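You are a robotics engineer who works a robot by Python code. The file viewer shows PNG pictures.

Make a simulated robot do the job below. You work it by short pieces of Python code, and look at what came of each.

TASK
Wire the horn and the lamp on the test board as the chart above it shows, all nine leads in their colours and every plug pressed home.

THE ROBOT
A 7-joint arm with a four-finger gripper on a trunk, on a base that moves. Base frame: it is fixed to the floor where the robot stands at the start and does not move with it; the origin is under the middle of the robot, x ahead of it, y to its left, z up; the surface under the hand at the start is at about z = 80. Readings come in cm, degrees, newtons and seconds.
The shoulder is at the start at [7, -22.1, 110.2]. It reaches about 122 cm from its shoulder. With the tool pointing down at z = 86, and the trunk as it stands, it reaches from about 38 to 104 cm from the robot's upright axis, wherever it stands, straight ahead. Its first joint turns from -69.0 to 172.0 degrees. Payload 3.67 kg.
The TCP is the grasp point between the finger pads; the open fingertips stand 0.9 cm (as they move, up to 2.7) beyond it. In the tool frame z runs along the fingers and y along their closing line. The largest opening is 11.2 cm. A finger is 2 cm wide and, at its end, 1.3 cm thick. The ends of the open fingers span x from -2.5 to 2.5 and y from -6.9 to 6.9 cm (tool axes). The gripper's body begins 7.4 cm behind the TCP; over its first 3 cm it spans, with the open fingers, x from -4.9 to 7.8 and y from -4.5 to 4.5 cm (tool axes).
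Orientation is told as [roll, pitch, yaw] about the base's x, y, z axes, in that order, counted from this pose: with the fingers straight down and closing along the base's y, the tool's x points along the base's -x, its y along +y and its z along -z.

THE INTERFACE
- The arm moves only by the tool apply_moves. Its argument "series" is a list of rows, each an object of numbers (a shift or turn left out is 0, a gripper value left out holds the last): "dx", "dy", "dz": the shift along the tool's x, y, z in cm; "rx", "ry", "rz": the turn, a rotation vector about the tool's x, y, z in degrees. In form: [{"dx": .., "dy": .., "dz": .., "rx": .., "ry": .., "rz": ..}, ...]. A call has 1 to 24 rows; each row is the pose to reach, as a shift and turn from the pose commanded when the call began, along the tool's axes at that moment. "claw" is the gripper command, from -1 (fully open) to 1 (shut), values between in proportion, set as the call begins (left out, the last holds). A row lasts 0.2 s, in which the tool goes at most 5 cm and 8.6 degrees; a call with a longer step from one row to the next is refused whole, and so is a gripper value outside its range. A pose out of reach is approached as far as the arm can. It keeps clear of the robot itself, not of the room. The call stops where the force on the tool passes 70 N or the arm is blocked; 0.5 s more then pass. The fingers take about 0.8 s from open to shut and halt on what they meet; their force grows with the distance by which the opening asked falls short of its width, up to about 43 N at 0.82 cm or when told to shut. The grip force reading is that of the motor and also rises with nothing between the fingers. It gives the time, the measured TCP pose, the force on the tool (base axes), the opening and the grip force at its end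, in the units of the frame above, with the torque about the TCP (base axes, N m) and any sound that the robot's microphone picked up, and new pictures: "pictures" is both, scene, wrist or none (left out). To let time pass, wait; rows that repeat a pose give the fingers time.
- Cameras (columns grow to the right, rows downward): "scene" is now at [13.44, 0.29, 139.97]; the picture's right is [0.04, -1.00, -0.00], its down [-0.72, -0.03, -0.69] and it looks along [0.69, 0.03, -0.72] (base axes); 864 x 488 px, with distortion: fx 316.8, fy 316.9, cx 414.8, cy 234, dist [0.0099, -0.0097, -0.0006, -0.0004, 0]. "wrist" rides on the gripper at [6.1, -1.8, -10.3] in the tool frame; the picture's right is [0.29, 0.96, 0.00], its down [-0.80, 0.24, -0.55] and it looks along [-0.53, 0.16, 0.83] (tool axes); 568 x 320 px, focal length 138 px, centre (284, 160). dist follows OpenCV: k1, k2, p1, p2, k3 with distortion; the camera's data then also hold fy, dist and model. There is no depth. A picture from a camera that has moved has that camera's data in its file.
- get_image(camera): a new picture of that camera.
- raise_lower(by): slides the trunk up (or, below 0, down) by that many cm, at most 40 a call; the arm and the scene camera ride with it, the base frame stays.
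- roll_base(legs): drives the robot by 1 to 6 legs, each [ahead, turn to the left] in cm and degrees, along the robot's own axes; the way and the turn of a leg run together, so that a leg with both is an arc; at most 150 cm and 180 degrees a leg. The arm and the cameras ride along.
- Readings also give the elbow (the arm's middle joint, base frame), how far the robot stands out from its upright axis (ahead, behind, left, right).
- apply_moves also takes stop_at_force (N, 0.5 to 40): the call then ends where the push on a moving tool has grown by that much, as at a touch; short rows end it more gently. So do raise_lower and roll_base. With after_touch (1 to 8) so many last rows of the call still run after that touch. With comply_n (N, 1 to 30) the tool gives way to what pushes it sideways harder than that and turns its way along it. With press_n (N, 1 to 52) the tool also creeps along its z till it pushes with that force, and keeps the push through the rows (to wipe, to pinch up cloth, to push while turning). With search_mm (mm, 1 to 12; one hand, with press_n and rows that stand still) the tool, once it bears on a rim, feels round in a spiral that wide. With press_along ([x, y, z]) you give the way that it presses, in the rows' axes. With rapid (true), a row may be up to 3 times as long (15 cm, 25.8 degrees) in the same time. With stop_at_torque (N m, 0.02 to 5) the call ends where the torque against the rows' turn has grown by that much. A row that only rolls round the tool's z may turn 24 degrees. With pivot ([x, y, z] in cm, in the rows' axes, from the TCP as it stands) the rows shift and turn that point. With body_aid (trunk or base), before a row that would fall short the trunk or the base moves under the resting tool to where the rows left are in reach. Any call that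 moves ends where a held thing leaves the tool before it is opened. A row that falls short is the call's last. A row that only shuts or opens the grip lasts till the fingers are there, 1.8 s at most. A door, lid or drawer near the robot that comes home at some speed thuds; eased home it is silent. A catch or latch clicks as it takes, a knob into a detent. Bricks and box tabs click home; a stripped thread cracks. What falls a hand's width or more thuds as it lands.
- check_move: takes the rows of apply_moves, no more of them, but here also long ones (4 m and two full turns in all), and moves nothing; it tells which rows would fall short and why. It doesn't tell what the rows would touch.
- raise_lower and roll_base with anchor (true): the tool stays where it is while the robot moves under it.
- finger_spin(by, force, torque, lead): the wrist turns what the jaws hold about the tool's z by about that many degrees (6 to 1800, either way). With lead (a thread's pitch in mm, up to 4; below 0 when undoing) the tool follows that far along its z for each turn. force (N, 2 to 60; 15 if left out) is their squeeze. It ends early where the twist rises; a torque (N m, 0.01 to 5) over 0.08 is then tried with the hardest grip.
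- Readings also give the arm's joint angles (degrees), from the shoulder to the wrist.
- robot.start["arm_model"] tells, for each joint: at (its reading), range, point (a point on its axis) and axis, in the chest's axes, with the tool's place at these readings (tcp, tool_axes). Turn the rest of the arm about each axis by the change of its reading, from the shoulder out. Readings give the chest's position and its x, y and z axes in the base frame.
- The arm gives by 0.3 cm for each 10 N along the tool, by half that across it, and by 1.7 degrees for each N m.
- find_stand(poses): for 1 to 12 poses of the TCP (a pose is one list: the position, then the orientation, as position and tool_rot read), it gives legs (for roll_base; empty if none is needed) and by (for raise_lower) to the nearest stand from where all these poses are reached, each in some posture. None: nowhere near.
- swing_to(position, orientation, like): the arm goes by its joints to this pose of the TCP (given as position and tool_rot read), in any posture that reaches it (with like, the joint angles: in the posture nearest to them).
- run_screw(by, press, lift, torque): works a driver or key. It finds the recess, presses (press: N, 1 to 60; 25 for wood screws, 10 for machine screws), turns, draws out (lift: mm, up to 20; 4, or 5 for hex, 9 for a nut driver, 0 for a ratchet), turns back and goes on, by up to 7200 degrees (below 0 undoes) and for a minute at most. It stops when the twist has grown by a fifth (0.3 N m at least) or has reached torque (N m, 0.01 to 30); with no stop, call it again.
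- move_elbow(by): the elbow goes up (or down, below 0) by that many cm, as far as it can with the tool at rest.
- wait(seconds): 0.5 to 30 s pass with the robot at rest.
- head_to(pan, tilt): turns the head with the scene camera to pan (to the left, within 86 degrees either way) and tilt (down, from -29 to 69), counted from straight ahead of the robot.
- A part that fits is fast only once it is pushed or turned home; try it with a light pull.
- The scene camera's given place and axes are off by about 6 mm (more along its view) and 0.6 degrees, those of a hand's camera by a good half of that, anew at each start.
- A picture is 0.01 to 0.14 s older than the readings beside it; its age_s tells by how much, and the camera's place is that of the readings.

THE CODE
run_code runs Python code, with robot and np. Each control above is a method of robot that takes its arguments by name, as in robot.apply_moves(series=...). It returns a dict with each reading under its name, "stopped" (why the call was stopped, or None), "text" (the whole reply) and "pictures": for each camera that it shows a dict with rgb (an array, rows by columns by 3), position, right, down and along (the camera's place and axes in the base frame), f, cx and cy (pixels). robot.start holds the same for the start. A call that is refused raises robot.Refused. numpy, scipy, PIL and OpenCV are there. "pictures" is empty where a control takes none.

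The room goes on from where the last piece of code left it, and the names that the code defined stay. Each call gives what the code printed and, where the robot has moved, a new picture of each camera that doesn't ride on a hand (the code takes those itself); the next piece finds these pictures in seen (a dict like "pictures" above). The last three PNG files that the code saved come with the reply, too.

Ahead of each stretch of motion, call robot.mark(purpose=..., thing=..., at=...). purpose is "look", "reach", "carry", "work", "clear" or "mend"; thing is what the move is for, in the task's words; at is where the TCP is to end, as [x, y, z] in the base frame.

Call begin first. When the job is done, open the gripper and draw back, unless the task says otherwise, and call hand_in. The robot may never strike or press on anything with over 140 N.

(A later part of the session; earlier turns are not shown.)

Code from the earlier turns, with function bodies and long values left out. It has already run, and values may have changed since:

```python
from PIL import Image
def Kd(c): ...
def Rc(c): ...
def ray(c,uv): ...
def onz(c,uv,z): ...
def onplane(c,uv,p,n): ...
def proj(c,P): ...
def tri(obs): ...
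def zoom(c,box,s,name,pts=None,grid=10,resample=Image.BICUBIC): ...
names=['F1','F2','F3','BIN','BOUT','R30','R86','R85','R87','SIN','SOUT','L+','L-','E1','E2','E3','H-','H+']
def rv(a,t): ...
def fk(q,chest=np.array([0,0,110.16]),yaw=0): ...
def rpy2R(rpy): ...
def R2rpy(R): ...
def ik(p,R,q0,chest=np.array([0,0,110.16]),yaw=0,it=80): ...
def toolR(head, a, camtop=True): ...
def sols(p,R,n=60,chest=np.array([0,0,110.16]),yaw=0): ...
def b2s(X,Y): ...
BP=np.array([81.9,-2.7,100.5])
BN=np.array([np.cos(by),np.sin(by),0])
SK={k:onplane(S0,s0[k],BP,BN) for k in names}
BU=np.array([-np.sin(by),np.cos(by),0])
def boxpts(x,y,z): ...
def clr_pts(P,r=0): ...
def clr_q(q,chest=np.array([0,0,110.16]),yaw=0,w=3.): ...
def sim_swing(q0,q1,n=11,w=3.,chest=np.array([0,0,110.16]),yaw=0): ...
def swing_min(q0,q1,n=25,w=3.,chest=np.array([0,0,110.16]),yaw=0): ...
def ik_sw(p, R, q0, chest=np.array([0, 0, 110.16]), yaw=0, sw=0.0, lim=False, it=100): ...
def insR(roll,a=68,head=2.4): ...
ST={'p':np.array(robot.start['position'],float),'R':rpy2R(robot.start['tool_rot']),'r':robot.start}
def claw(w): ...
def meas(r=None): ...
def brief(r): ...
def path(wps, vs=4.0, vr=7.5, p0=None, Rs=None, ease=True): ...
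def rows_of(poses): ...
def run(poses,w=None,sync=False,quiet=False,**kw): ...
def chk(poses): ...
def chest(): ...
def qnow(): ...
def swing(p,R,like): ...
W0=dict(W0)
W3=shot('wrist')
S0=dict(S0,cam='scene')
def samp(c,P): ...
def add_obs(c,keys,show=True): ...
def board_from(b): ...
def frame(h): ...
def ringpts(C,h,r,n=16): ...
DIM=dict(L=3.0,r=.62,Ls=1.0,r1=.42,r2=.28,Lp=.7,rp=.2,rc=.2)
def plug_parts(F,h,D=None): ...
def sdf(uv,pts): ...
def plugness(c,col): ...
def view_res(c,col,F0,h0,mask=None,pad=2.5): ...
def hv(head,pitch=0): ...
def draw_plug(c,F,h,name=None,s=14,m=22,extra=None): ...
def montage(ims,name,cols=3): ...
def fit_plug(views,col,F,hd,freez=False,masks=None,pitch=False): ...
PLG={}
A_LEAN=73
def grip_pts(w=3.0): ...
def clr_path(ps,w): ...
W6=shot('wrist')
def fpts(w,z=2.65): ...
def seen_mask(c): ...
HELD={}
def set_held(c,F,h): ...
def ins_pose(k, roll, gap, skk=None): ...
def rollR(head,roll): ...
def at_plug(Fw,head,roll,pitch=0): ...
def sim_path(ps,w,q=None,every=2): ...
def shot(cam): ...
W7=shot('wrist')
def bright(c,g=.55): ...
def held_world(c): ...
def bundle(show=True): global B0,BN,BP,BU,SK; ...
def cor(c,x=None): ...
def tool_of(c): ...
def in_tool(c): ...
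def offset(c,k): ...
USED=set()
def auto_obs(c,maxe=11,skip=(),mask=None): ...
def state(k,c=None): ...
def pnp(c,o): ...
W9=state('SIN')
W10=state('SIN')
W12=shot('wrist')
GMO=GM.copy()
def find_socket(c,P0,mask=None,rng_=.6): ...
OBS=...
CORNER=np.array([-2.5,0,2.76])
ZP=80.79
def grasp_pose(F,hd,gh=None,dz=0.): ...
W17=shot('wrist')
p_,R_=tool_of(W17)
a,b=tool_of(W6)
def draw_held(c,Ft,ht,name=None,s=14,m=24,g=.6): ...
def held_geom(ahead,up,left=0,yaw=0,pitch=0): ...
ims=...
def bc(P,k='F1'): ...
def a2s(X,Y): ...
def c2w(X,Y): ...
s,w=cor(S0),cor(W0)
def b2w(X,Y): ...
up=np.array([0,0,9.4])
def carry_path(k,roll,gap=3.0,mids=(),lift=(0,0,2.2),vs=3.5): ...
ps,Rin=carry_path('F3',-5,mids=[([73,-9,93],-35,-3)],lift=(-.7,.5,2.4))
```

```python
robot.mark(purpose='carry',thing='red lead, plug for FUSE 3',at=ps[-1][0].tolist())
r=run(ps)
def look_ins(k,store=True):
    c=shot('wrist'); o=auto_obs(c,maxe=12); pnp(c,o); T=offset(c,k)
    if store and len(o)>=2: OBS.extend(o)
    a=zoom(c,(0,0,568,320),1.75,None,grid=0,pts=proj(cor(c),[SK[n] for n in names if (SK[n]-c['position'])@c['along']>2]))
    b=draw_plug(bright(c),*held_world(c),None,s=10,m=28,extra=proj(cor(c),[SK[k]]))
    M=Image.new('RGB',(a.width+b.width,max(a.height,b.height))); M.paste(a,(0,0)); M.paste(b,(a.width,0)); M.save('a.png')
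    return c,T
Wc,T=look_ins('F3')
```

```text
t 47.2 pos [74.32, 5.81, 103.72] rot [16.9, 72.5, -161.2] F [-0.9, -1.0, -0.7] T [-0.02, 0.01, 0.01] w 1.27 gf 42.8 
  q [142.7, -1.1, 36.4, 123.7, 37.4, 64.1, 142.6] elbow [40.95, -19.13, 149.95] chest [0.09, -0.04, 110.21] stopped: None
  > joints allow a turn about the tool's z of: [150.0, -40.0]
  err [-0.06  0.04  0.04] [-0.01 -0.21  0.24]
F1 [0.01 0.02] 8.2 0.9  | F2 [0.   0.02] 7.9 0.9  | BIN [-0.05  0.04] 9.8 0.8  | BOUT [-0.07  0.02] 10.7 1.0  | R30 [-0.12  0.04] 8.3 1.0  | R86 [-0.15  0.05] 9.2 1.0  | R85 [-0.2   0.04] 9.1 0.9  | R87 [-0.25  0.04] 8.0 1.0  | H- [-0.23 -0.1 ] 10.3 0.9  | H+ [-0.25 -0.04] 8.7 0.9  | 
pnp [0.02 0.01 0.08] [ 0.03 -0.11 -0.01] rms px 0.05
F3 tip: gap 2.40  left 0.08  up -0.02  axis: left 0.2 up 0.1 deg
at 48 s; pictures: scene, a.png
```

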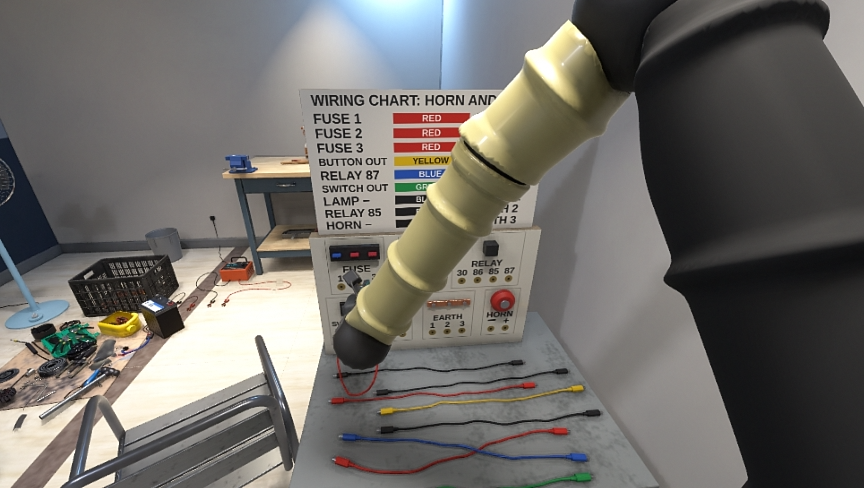

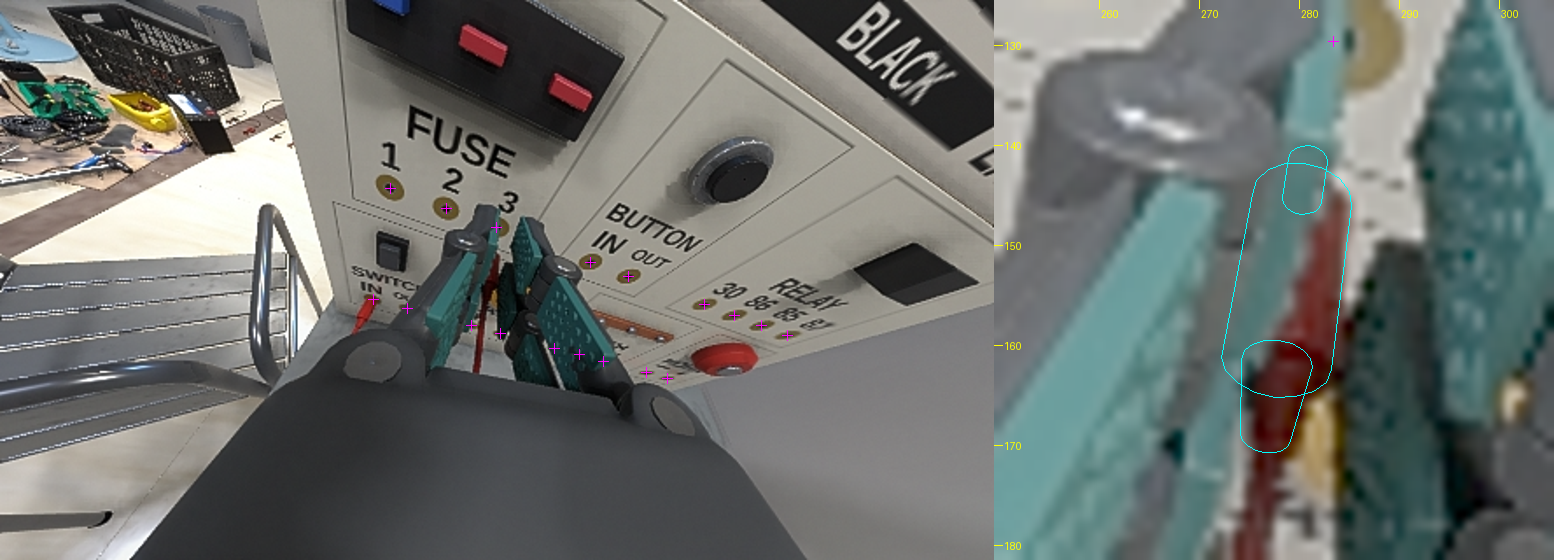

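```python
def meanF(r):
    import re
    m=re.search(r'mean force: \[(.*?)\]',r['text']); return np.array([float(x) for x in m.group(1).split(',')]) if m else np.array(r['contact_force'])
def push(k,T,over=.5,fmax=15):
    gap=-T@BN; lat=T+gap*BN; p0=ST['p']-lat; R=ST['R']; seat=gap+DIM['Lp']
    robot.mark(purpose='work',thing='plug into '+k,at=(p0+BN*seat).tolist())
    ds=list(np.linspace(0,gap-.6,max(2,int(np.ceil((gap-.6)/.5))+1))[1:])+[gap-.3,gap-.1]+list(np.linspace(gap+.08,seat+over,7))+[seat+over]
    r=run([(p0+BN*d,R) for d in ds],stop_at_force=fmax)
    return r
def pull(r,want=3.3):
    f=-meanF(r)@BN; back=(f+want)*.045; p0=ST['p'].copy(); R=ST['R']
    r=run([(p0-BN*back*.6,R)]+[(p0-BN*back,R)]*3); print('pull N',round(meanF(r)@BN,1)); return r
def seated(k):
    c=shot('wrist'); pnp(c,auto_obs(c,maxe=12)); offset(c,k); a,b=tool_of(c); d=toolR(0,A_LEAN)@(b.T@(SK[k]-a)-CORNER); print('socket from finger corner: ahead,left,up',d.round(2)); return c
r=push('F3',T)
if 'snap' in r['text']: r=pull(r)
Wd=seated('F3'); draw_plug(bright(Wd),*held_world(Wd),'a.png',s=14,m=30,extra=proj(cor(Wd),[SK['F3']]))
```

```text
t 50.5 pos [77.41, 5.76, 103.91] rot [16.5, 72.0, -161.9] F [-12.5, -1.6, 2.0] T [-0.04, 0.2, -0.09] w 1.32 gf 42.7 
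  q [141.5, -0.9, 35.2, 119.7, 37.4, 60.9, 140.6] elbow [41.76, -19.11, 148.88] chest [-0.16, -0.02, 110.02] stopped: None
  > joints allow a turn about the tool's z of: [150.0, -40.0]
  > heard: snap
  err [-0.57 -0.08  0.21] [-0.05  0.3  -0.08]
t 51.4 pos [77.37, 5.75, 103.87] rot [17.0, 72.7, -161.4] F [3.3, 1.5, -0.5] T [0.0, -0.11, 0.02] w 1.32 gf 42.7 
  q [141.3, -0.8, 35.3, 120.1, 36.6, 61.9, 141.2] elbow [41.97, -19.5, 148.52] chest [0.0, 0.07, 110.01] stopped: None
  > mean force: [3.23, 1.0, 0.23]
  > joints allow a turn about the tool's z of: [150.0, -40.0]
  err [ 0.11 -0.05  0.17] [ 0.03 -0.41 -0.06]
pull N 3.3
F1 [-0.07 -0.09] 8.0 0.9  | F2 [-0.07 -0.09] 8.8 0.7  | BIN [-0.13 -0.11] 10.8 0.8  | BOUT [-0.16 -0.11] 11.3 1.0  | R30 [-0.22 -0.11] 8.2 1.0  | R86 [-0.26 -0.09] 9.7 0.9  | R85 [-0.31 -0.11] 9.4 1.0  | R87 [-0.39 -0.13] 7.0 1.0  | 
pnp [-0.02 -0.06 -0.03] [ 0.1  -0.08 -0.02] rms px 0.04
F3 tip: gap -0.77  left -0.01  up 0.00  axis: left 0.1 up 0.3 deg
socket from finger corner: ahead,left,up [1.88 0.05 0.73]
at 51 s; pictures: scene, a.png
```

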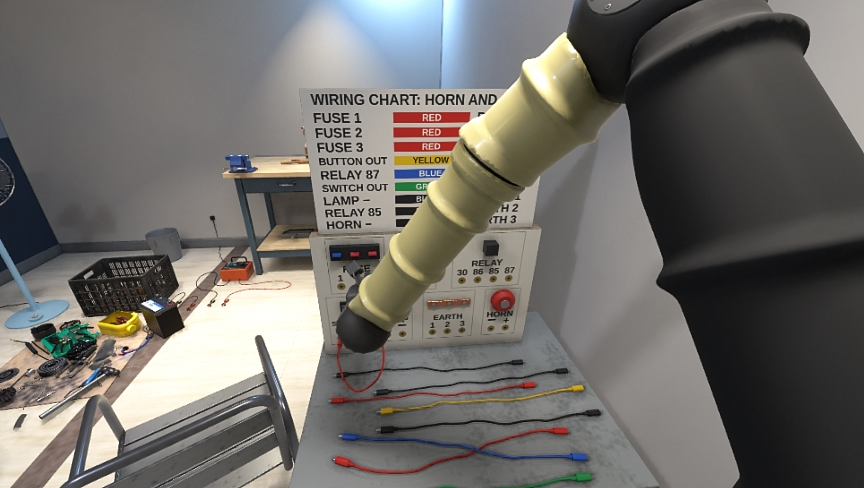

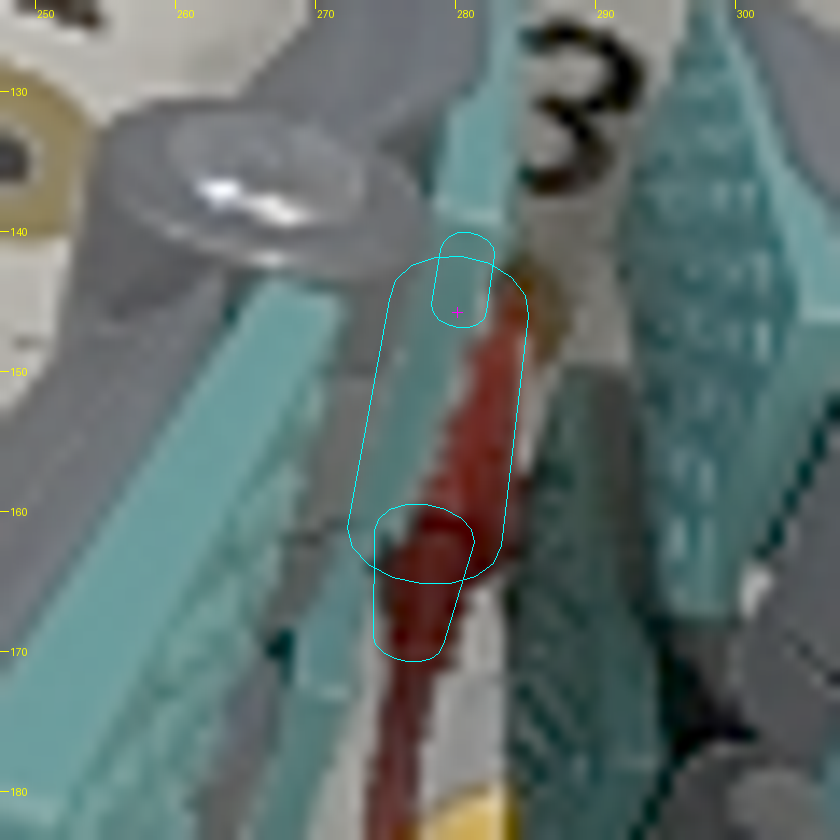

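```python
USED.add('F3')
def resync(c): ST['p']=tool_of(c)[0]
resync(Wd)
Sx=shot('scene'); pnp(Sx,auto_obs(Sx,maxe=8))
FB,hB=fit_plug([Sx],'blk',np.r_[PLG['blkAR'][0][:2],ZP],PLG['blkAR'][1]); print(FB,hB)
g,Rg=grasp_pose(FB,hB,-74)
p0=ST['p'].copy(); R=ST['R']
ret=[(p0,R)]+path([(p0-BN*2.2+R[:,0]*.8,R),(p0+[-8,-4,2],rollR(-15,-4)),(g+[-6,6,9],toolR(-66,73)),(g+[-1.2,.5,4],Rg),(g+[0,0,1.6],Rg)],vs=4.2)
print(len(ret)); sim_path(ret,3.2,every=3); chk(ret)
draw_plug(Sx,FB,hv(hB),'a.png',s=14,m=30)
```

```text
F1 [-0.02 -0.03] 3.8 1.0  | R30 [-0.   -0.04] 3.9 1.1  | R86 [-0.01 -0.03] 3.5 1.0  | R85 [-0.01 -0.03] 4.6 1.0  | R87 [ 0.   -0.02] 4.0 1.0  | L- [ 0.   -0.02] 4.7 1.0  | E1 [-0.01 -0.01] 4.1 1.0  | E2 [-0.   -0.03] 3.6 1.0  | E3 [-0.   -0.03] 3.9 1.0  | H- [-0.01 -0.03] 4.2 1.0  | H+ [-0.01 -0.02] 3.5 1.0  | 
pnp [-0.   -0.01 -0.02] [ 0.01 -0.   -0.  ] rms px 0.02
[ 74.94 -31.1   80.79] -88.03620206376833
15
0 [ 77.4   5.9 103.7] [141.  -1.  35. 120.  37.  61. 141.] True grip [20.   0.5 53.9] arm [22.3 16.8 23.4] elb [ 42. -19. 149.]
3 [ 69.6   2.5 105.6] [147.  -3.  39. 127.  56.  72. 144.] True grip [22.1  6.4 52. ] arm [22.3 23.9 23.4] elb [ 37. -17. 152.]
6 [ 68.8  -6.6 102.4] [144.  -4.  35. 125.  70.  81. 150.] True grip [19.   8.6 42.3] arm [22.3 21.5 23.4] elb [ 40. -16. 150.]
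9 [ 68.5 -17.1  95.6] [136.  -2.  27. 122.  79.  87. 159.] True grip [12.2  9.5 31.6] arm [15.7 16.7 23.4] elb [ 46. -18. 145.]
12 [ 71.9 -26.1  88.8] [127.   1.  20. 112.  84.  88. 161.] True grip [ 5.4  4.7 22.9] arm [ 9.1  8.6 23.4] elb [ 51. -22. 138.]
14 [ 74.4 -27.5  85. ] [122.   1.  18. 106.  84.  87. 161.] True grip [ 1.6  4.6 21.6] arm [ 5.3  6.8 23.4] elb [ 53. -22. 135.]
15 rows: every row is in reach
at 51 s; pictures: scene, a.png
```

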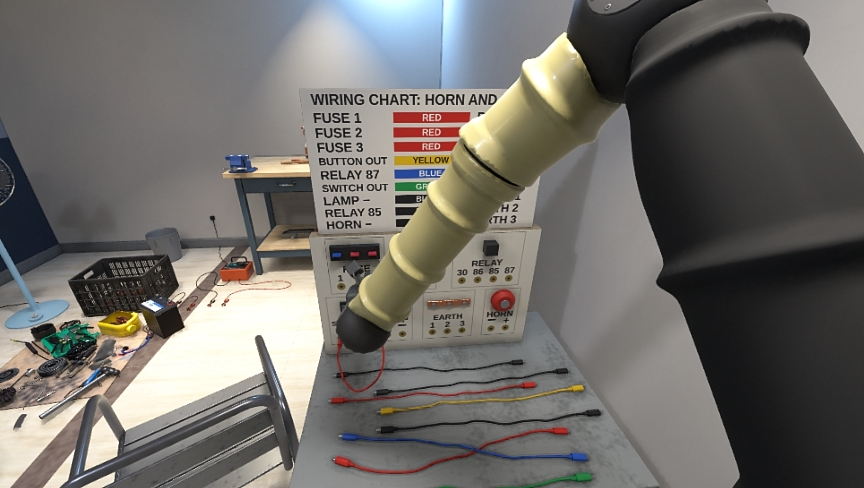

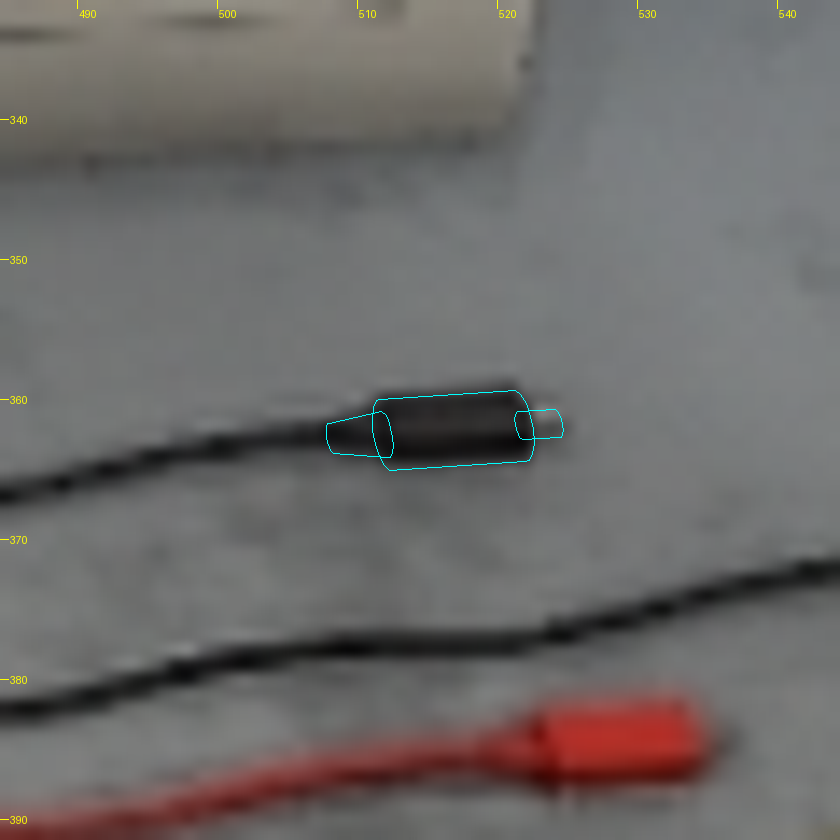

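```python
def release(k,w=3.0,back=3.5,upv=1.2):
    p0=ST['p'].copy(); R=ST['R']; e=p0-BN*back+R[:,0]*upv
    robot.mark(purpose='clear',thing='plug in '+k,at=e.tolist())
    ps=[(p0,R)]+[(p0+(e-p0)*t,R) for t in (.25,.65,1.)]
    return run(ps,w=w,quiet=True)
r=release('F3',3.2)
ps=path([(p0+[-8.5,-4,2],rollR(-15,-4)),(g+[-6,6,9],toolR(-66,73)),(g+[-1.2,.5,4],Rg),(g+[0,0,1.6],Rg)],vs=4.2)
robot.mark(purpose='reach',thing='black lead, right plug',at=g.tolist())
r=run(ps)
def look_pick(F,hd,col,g_=.7):
    c=shot('wrist'); pnp(c,auto_obs(c,mask=GMO)); F2,h2=fit_plug([c],col,np.r_[F[:2],ZP],hd,masks=[seen_mask(c)]); print('plug',F2,round(h2,1),'moved',(F2-F).round(2))
    print('tool-cmd',(tool_of(c)[0]-ST['p']).round(2),'read-cmd',(meas()[0]-ST['p']).round(2))
    a=zoom(c,(0,0,568,320),1.75,None,grid=0); b=draw_plug(bright(c,g_),F2,hv(h2),None,s=10,m=28)
    M=Image.new('RGB',(a.width+b.width,max(a.height,b.height))); M.paste(a,(0,0)); M.paste(b,(a.width,0)); M.save('a.png')
    return c,F2,h2
Wp,FB,hB=look_pick(FB,hB,'blk')
Sx=shot('scene'); zoom(Sx,(300,260,500,420),6,'b.png')
```

```text
t 56.3 pos [74.29, -27.72, 84.86] rot [-0.2, 73.2, 105.8] F [0.5, 0.2, 0.2] T [0.04, 0.0, 0.04] w 3.19 gf 0.1 
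  q [121.8, 1.1, 18.0, 106.3, 83.8, 86.9, 161.3] elbow [53.3, -22.12, 134.32] chest [0.05, -0.06, 110.08] stopped: None
  > joints allow a turn about the tool's z of: [10.0, -330.0]
  err [-0.14 -0.27 -0.14] [-0.18 -0.11 -0.01]
H- [-0.2 -0.2] 8.3 0.9  | H+ [-0.28 -0.2 ] 7.8 0.9  | 
pnp [-0.12 -0.02 -0.09] [ 0.01 -0.14  0.  ] rms px 0.02
plug [ 75.12 -30.99  80.79] -88.1 moved [0.17 0.11 0.  ]
tool-cmd [-0.1  -0.2  -0.11] read-cmd [-0.14 -0.27 -0.14]
at 56 s; pictures: scene, a.png, b.png
```

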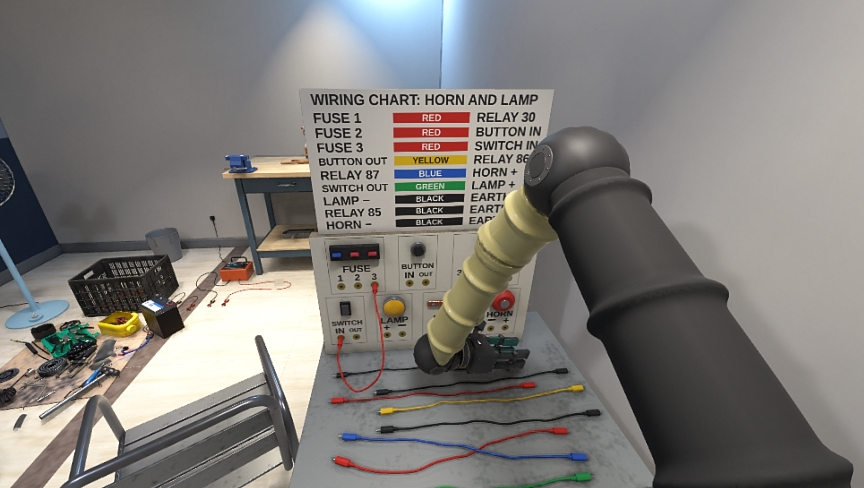

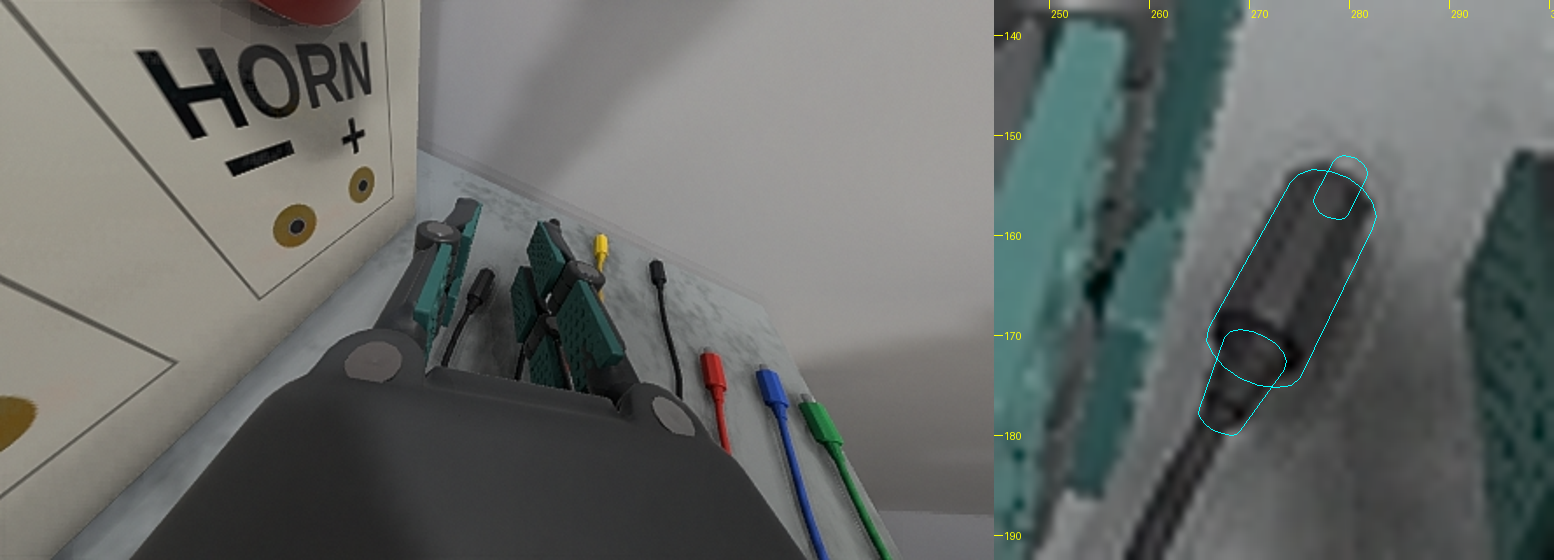

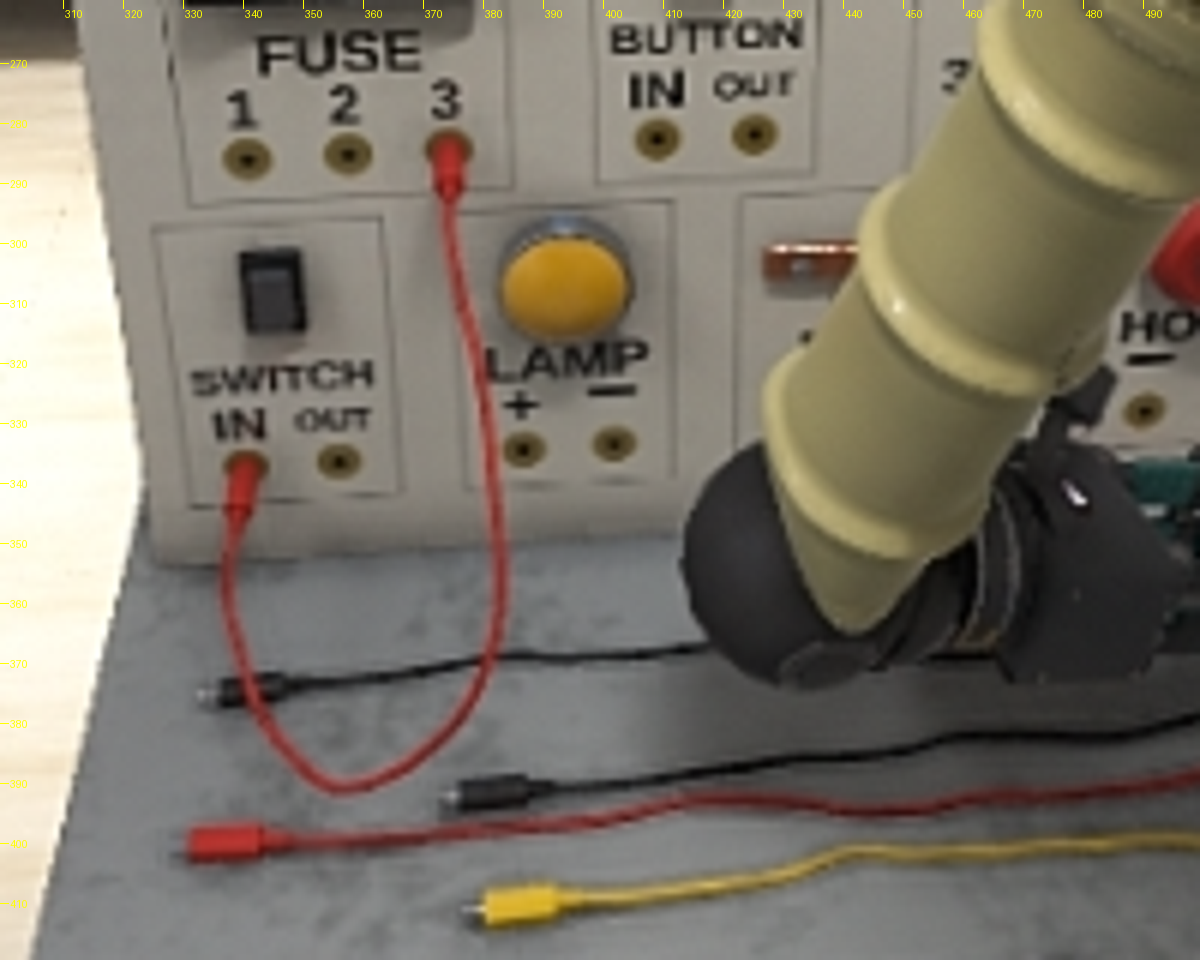

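```python
def resync(c,wr=.3): ST['p']=(1-wr)*tool_of(c)[0]+wr*meas()[0]
ZC=-.11
def grab(F,hd,gh,w=2.3):
    g,Rg=grasp_pose(F,hd,gh,dz=ZC); p0=ST['p'].copy(); h0=p0[2]-g[2]
    zs=[z for z in (2.4,1.7,1.15,.65,.3,.1,0,0) if z<h0-.2]
    r=run([(g+[0,0,z],Rg) for z in zs],w=w,stop_at_force=5)
    if r['stopped']: return None
    return close_(F,hd,gh)
def close_(F,hd,gh):
    r=run([(ST['p'],ST['R'])],w=0)
    c=shot('wrist'); o=auto_obs(c); pnp(c,o); p_,R_=tool_of(c)
    pe=(p_*(.6 if len(o)>=2 else .34)+(meas()[0]+ST['p'])*(.2 if len(o)>=2 else .33)); cn=pe+R_@CORNER
    ah=((F-2.1*hv(hd))-cn)@hv(gh)+2.1; upv=ZP-cn[2]
    print('corner',cn.round(2),'tool-cmd',(p_-ST['p']).round(2),'ahead %.2f up %.2f'%(ah,upv))
    HELD['F'],HELD['h']=held_geom(ah,upv,.04); HELD['geo']=(ah,upv)
    montage([draw_held(c,HELD['F'],HELD['h']),zoom(bright(in_tool(c),.5),(255,130,303,178),14,None)],'a.png',2)
    return c
resync(Wp)
Wg=grab(FB,hB,-74)
```

```text
t 57.7 pos [74.46, -27.11, 83.53] rot [-0.2, 73.2, 105.8] F [0.2, 0.6, 0.5] T [-0.02, 0.0, 0.01] w 2.26 gf 0.0 
  q [120.2, 0.5, 18.0, 105.0, 83.8, 86.9, 161.8] elbow [53.46, -21.71, 133.09] chest [0.06, -0.05, 110.08] stopped: None
  > joints allow a turn about the tool's z of: [10.0, -330.0]
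  err [-0.14  0.23  0.24] [-0.18 -0.11 -0.01]
t 58.5 pos [74.48, -27.14, 83.49] rot [-0.1, 73.1, 106.0] F [-0.6, 0.2, -0.2] T [-0.04, -0.03, 0.01] w 1.33 gf 42.8 
  q [120.1, 0.5, 18.0, 105.0, 83.7, 86.9, 161.7] elbow [53.46, -21.71, 133.09] chest [0.06, -0.06, 110.08] stopped: None
  > mean force: [0.16, -0.12, 0.02]
  > joints allow a turn about the tool's z of: [10.0, -330.0]
  err [-0.12  0.2   0.2 ] [-0.09 -0.06  0.1 ]
H- [-0.12  0.01] 8.7 0.9  | H+ [-0.15  0.  ] 7.4 0.9  | 
pnp [-0.07  0.05 -0.01] [-0.02 -0.07 -0.07] rms px 0.01
corner [ 75.11 -29.01  80.23] tool-cmd [0.02 0.2  0.17] ahead 1.96 up 0.56
at 59 s; pictures: scene, a.png
```

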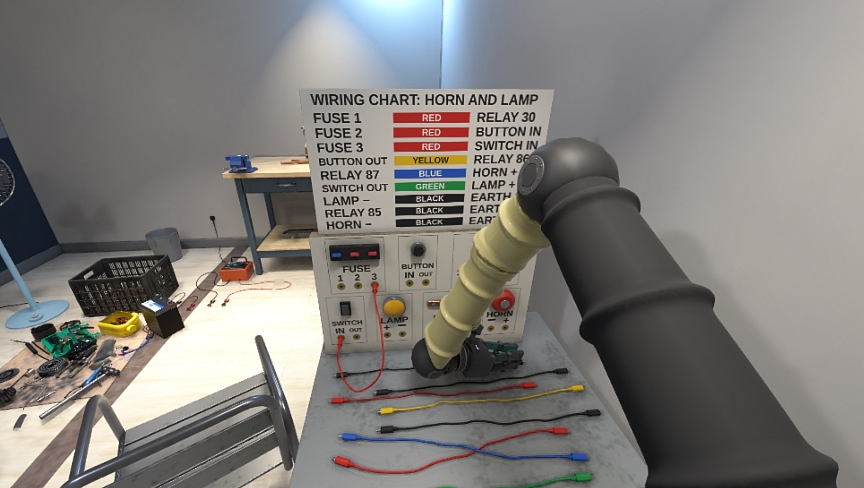

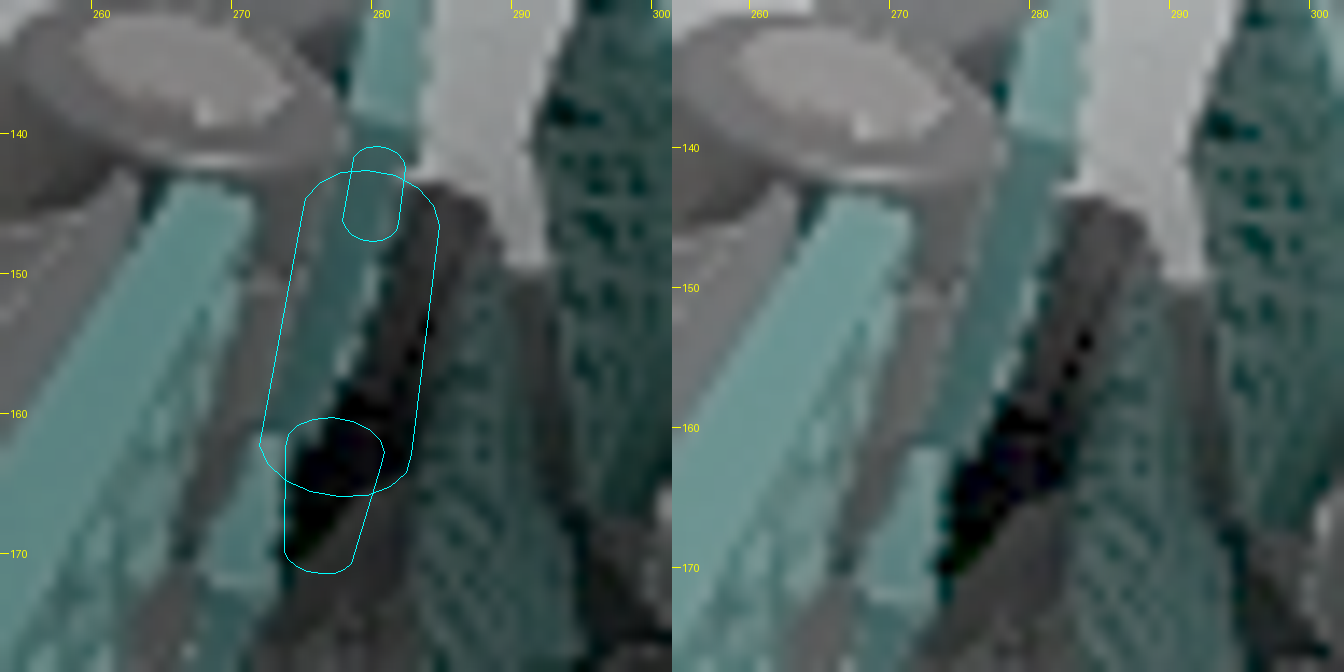

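```python
resync(Wg)
ims=[draw_held(Wg,*held_geom(1.96,.56,l,y)) for l,y in ((-.42,-11),(-.5,-13))]; montage(ims,'b.png',2)
p_,R_=tool_of(Wg); Ft,ht=held_geom(1.96,.56,-.45,-12); FB=p_+R_@Ft; hw=R_@ht; hB=np.degrees(np.arctan2(hw[1],hw[0])); print(FB,hB)
g,Rg=grasp_pose(FB,hB,hB,dz=ZC)
print(clr_pts(grip_pts(1.9)@Rg.T+g),clr_q(ik(g,Rg,qnow(),chest())[0],chest()))
robot.mark(purpose='mend',thing='black lead, right plug',at=g.tolist())
ps=[(ST['p'],ST['R'])]+path([(g,Rg)],vr=5,ease=False)+[(g,Rg)]
r=run(ps,w=1.9,stop_at_force=5)
Wg=close_(FB,hB,hB)
```

```text
[ 75.25 -30.98  80.81] -85.9341135680622
[-0.08  3.33 22.31] (array([-0.08,  3.33, 22.27]), array([ 3.57,  2.26, 23.31]))
t 61.0 pos [74.94, -27.3, 83.26] rot [-0.1, 73.0, 93.7] F [0.4, -0.3, -0.4] T [-0.01, -0.02, 0.02] w 1.9 gf 0.0 
  q [117.6, 1.2, 19.2, 97.7, 93.6, 91.9, 160.0] elbow [54.8, -22.03, 131.34] chest [0.05, -0.05, 110.08] stopped: None
  > joints allow a turn about the tool's z of: [10.0, -330.0]
  err [-0.05 -0.02 -0.03] [ 0.   -0.03 -0.27]
t 61.5 pos [74.82, -27.22, 83.32] rot [-0.1, 73.0, 93.7] F [0.0, 0.2, 0.5] T [0.01, 0.01, 0.0] w 1.28 gf 42.7 
  q [117.7, 1.2, 19.2, 97.9, 93.6, 91.9, 160.1] elbow [54.8, -22.03, 131.34] chest [0.07, -0.06, 110.08] stopped: None
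  > mean force: [-0.07, -0.2, -0.08]
  > joints allow a turn about the tool's z of: [10.0, -330.0]
  err [-0.17  0.06  0.03] [ 0.   -0.03 -0.27]
H- [-0.17 -0.12] 9.2 0.9  | H+ [-0.21 -0.13] 8.4 0.9  | 
pnp [-0.06  0.03 -0.1 ] [ 0.01 -0.07 -0.01] rms px 0.02
corner [ 75.06 -29.18  80.08] tool-cmd [-0.06 -0.03 -0.02] ahead 1.80 up 0.71
at 62 s; pictures: scene, b.png, a.png
```

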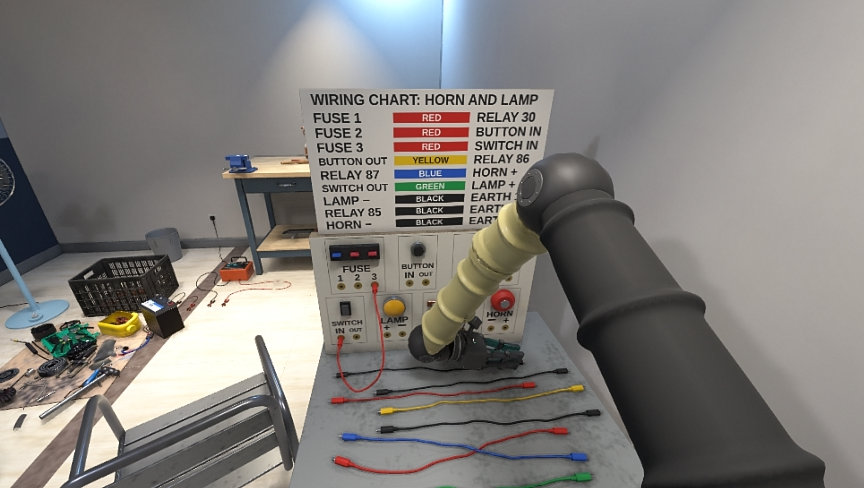

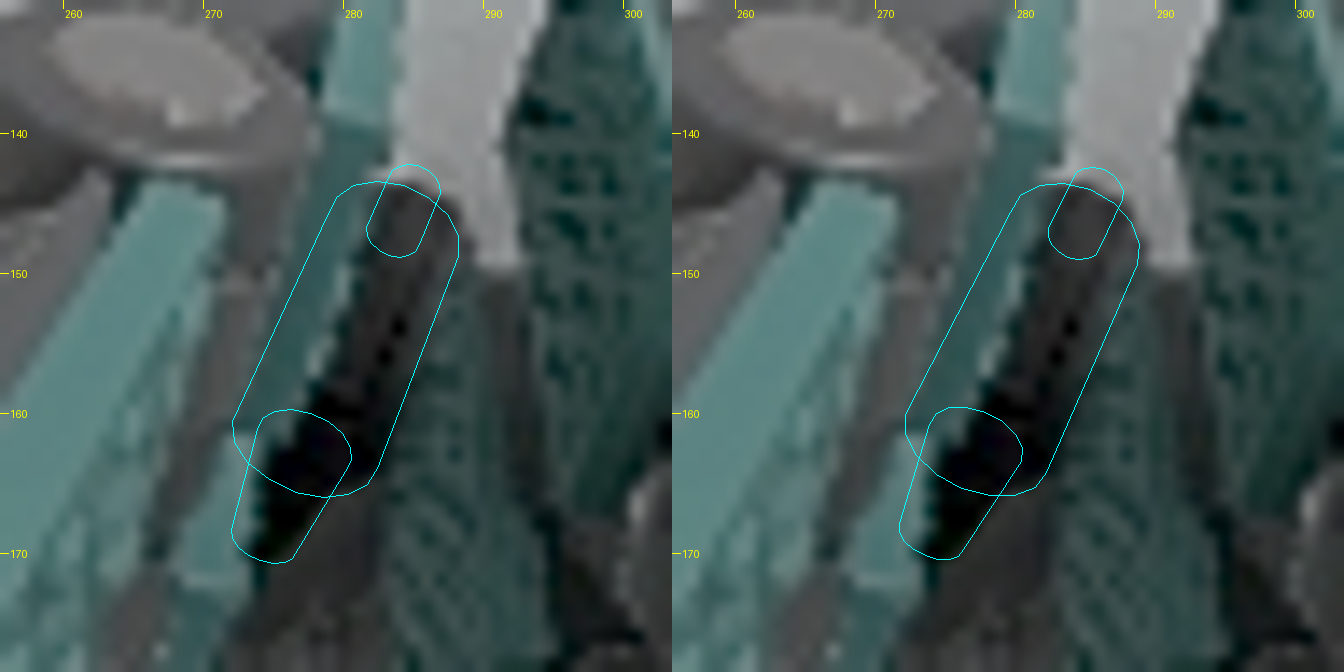

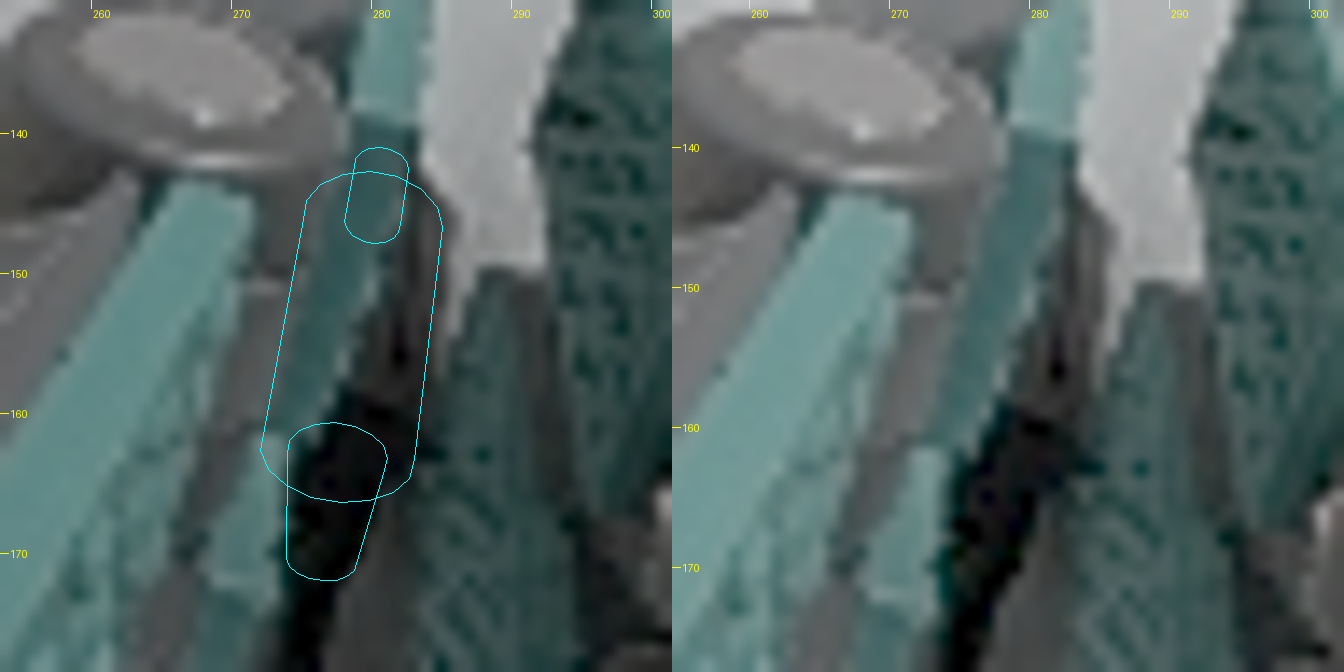

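```python
HELD['F'],HELD['h']=held_geom(1.9,.71,-.1,-2.5)
def clr_q(q,chest=np.array([0,0,110.16]),yaw=0,w=3.):
    p,R,pts,_=fk(q,chest,yaw)
    g=clr_pts(grip_pts(w)@R.T+p)
    a=np.minimum(clr_pts(np.linspace(pts[5],pts[3],6),5.),clr_pts(np.linspace(pts[3],pts[1],6),7.5))
    return g,a
resync(Wg)
ps,Rin=carry_path('H-',-24,mids=[([70.5,-40,84],-80,-5),([68,-45.5,84.5],-66,-12),([72,-36,86],-30,-22)],lift=(-.4,-1,2.))
sim_path(ps,1.3,every=3); chk(ps+[ins_pose('H-',-24,-.6)])
```

```text
0 [ 74.6 -28.   85. ] [120.   2.  19.  99.  93.  92. 160.] True grip [ 1.6  3.7 21.6] arm [ 6.3  3.7 22.8] elb [ 54. -23. 133.]
3 [ 69.7 -36.9  86.5] [125.   8.  13. 112.  83.  86. 158.] True grip [ 3.   6.6 12.5] arm [ 7.7 11.  17.3] elb [ 51. -28. 137.]
6 [ 67.1 -41.2  87.2] [130.   9.   5. 125.  61.  80. 156.] True grip [ 3.5 11.2  8.3] arm [ 8.1 17.3 15.9] elb [ 49. -30. 140.]
9 [ 68.6 -35.3  88.2] [131.   4.   4. 130.  44.  78. 154.] True grip [ 4.3 10.4 14.3] arm [ 8.9 21.9 19.9] elb [ 48. -26. 142.]
12 [ 70.6 -28.6  88.1] [132.   2.   3. 133.  24.  76. 153.] True grip [ 4.2  7.  21. ] arm [ 9.  24.  22.1] elb [ 48. -23. 142.]
15 [ 74.5 -24.   87.8] [132.   2.  -0. 130.   1.  72. 154.] True grip [ 3.9  3.8 24.1] arm [ 8.9 21.3 21.5] elb [ 48. -24. 142.]
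16 [ 75.7 -23.9  87.8] [132.   2.   0. 129.   1.  71. 153.] True grip [ 3.9  3.1 24.1] arm [ 8.9 20.1 21.5] elb [ 48. -24. 142.]
18 rows: every row is in reach
at 62 s; pictures: scene
```

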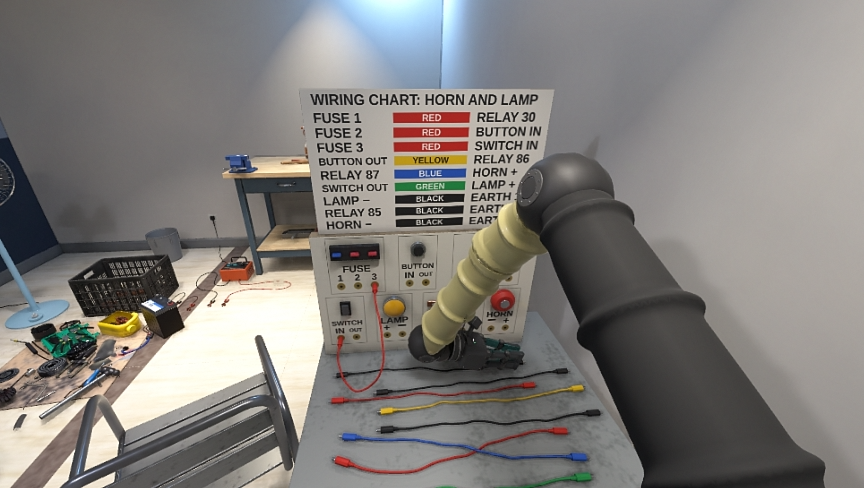

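```python
ps,Rin=carry_path('H-',-18,mids=[([70.5,-40,84],-80,-4),([68,-45.5,84.5],-66,-9),([72,-36,86],-30,-17)],lift=(-.4,-1,2.))
robot.mark(purpose='carry',thing='black lead, plug for HORN -',at=ps[-1][0].tolist())
r=run(ps)
Wc,T=look_ins('H-')
```

```text
t 65.4 pos [75.92, -24.23, 87.96] rot [46.8, 65.1, -131.1] F [0.7, -0.4, -0.1] T [0.0, -0.01, 0.03] w 1.28 gf 42.6 
  q [131.5, 14.0, 5.8, 128.5, -1.8, 69.4, 147.2] elbow [47.43, -34.17, 140.88] chest [0.07, -0.09, 110.1] stopped: None
  > joints allow a turn about the tool's z of: [130.0, -70.0]
  err [ 0.23 -0.06  0.03] [ 0.12 -0.16 -0.1 ]
E1 [0.03 0.03] 6.6 0.9  | E2 [0.03 0.02] 7.1 0.9  | E3 [0.02 0.01] 7.1 0.9  | 
pnp [0.   0.   0.02] [-0.01  0.04 -0.05] rms px 0.02
H- tip: gap 2.18  left 0.01  up 0.01  axis: left -0.0 up 0.1 deg
at 65 s; pictures: scene, a.png
```

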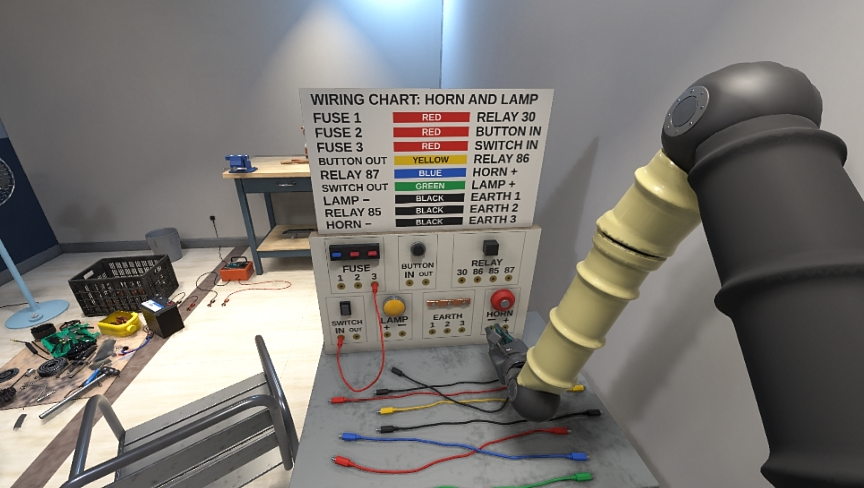

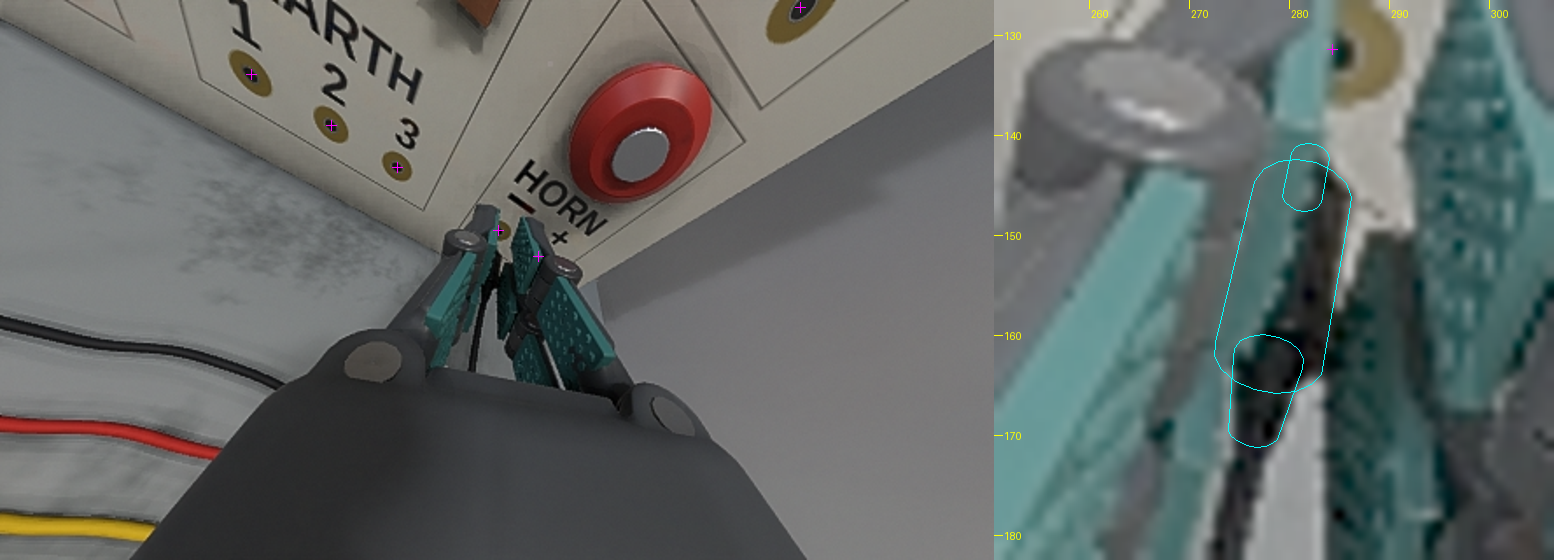

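```python
def insert(k,T):
    r=push(k,T); ok='snap' in r['text']
    if ok: r=pull(r); ok=meanF(r)@BN>1.8
    c=seated(k); resync(c)
    if ok: USED.add(k)
    print('SEATED' if ok else 'NOT SEATED'); draw_plug(bright(c),*held_world(c),'a.png',s=12,m=28,extra=proj(cor(c),[SK[k]]))
    return ok
def scene(box=(300,260,610,488),s=5,name='b.png'):
    c=shot('scene'); import io,contextlib
    with contextlib.redirect_stdout(io.StringIO()): pnp(c,auto_obs(c,maxe=7))
    zoom(c,box,s,name); return c
ok=insert('H-',T)
Sx=scene()
```

```text
t 68.3 pos [78.6, -24.2, 88.0] rot [45.8, 64.8, -132.1] F [-12.4, 1.8, 2.0] T [-0.01, 0.24, -0.06] w 1.28 gf 42.6 
  q [131.0, 13.6, 6.3, 124.8, -1.1, 65.7, 147.2] elbow [47.79, -34.13, 140.57] chest [-0.13, 0.02, 110.05] stopped: None
  > joints allow a turn about the tool's z of: [130.0, -70.0]
  > heard: snap
  err [-0.47 -0.17  0.08] [ 0.18  0.35 -0.19]
t 69.2 pos [78.68, -24.03, 88.01] rot [47.1, 65.3, -130.8] F [3.4, 0.1, 0.8] T [-0.01, -0.08, -0.01] w 1.28 gf 42.7 
  q [130.7, 13.8, 6.4, 125.1, -1.6, 66.9, 147.1] elbow [47.82, -34.2, 140.27] chest [0.21, 0.02, 109.95] stopped: None
  > mean force: [3.41, 0.07, 0.7]
  > joints allow a turn about the tool's z of: [130.0, -70.0]
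  err [0.31 0.03 0.09] [ 0.19 -0.39 -0.07]
pull N 3.4
E1 [ 0.03 -0.17] 7.1 0.9  | E2 [ 0.02 -0.18] 7.4 0.9  | E3 [ 0.   -0.19] 7.0 0.9  | 
pnp [ 0.06 -0.08 -0.04] [0.14 0.02 0.02] rms px 0.03
H- tip: gap -0.57  left -0.02  up -0.00  axis: left -0.0 up 0.5 deg
socket from finger corner: ahead,left,up [ 2.03 -0.09  0.72]
SEATED
at 69 s; pictures: scene, a.png, b.png
```

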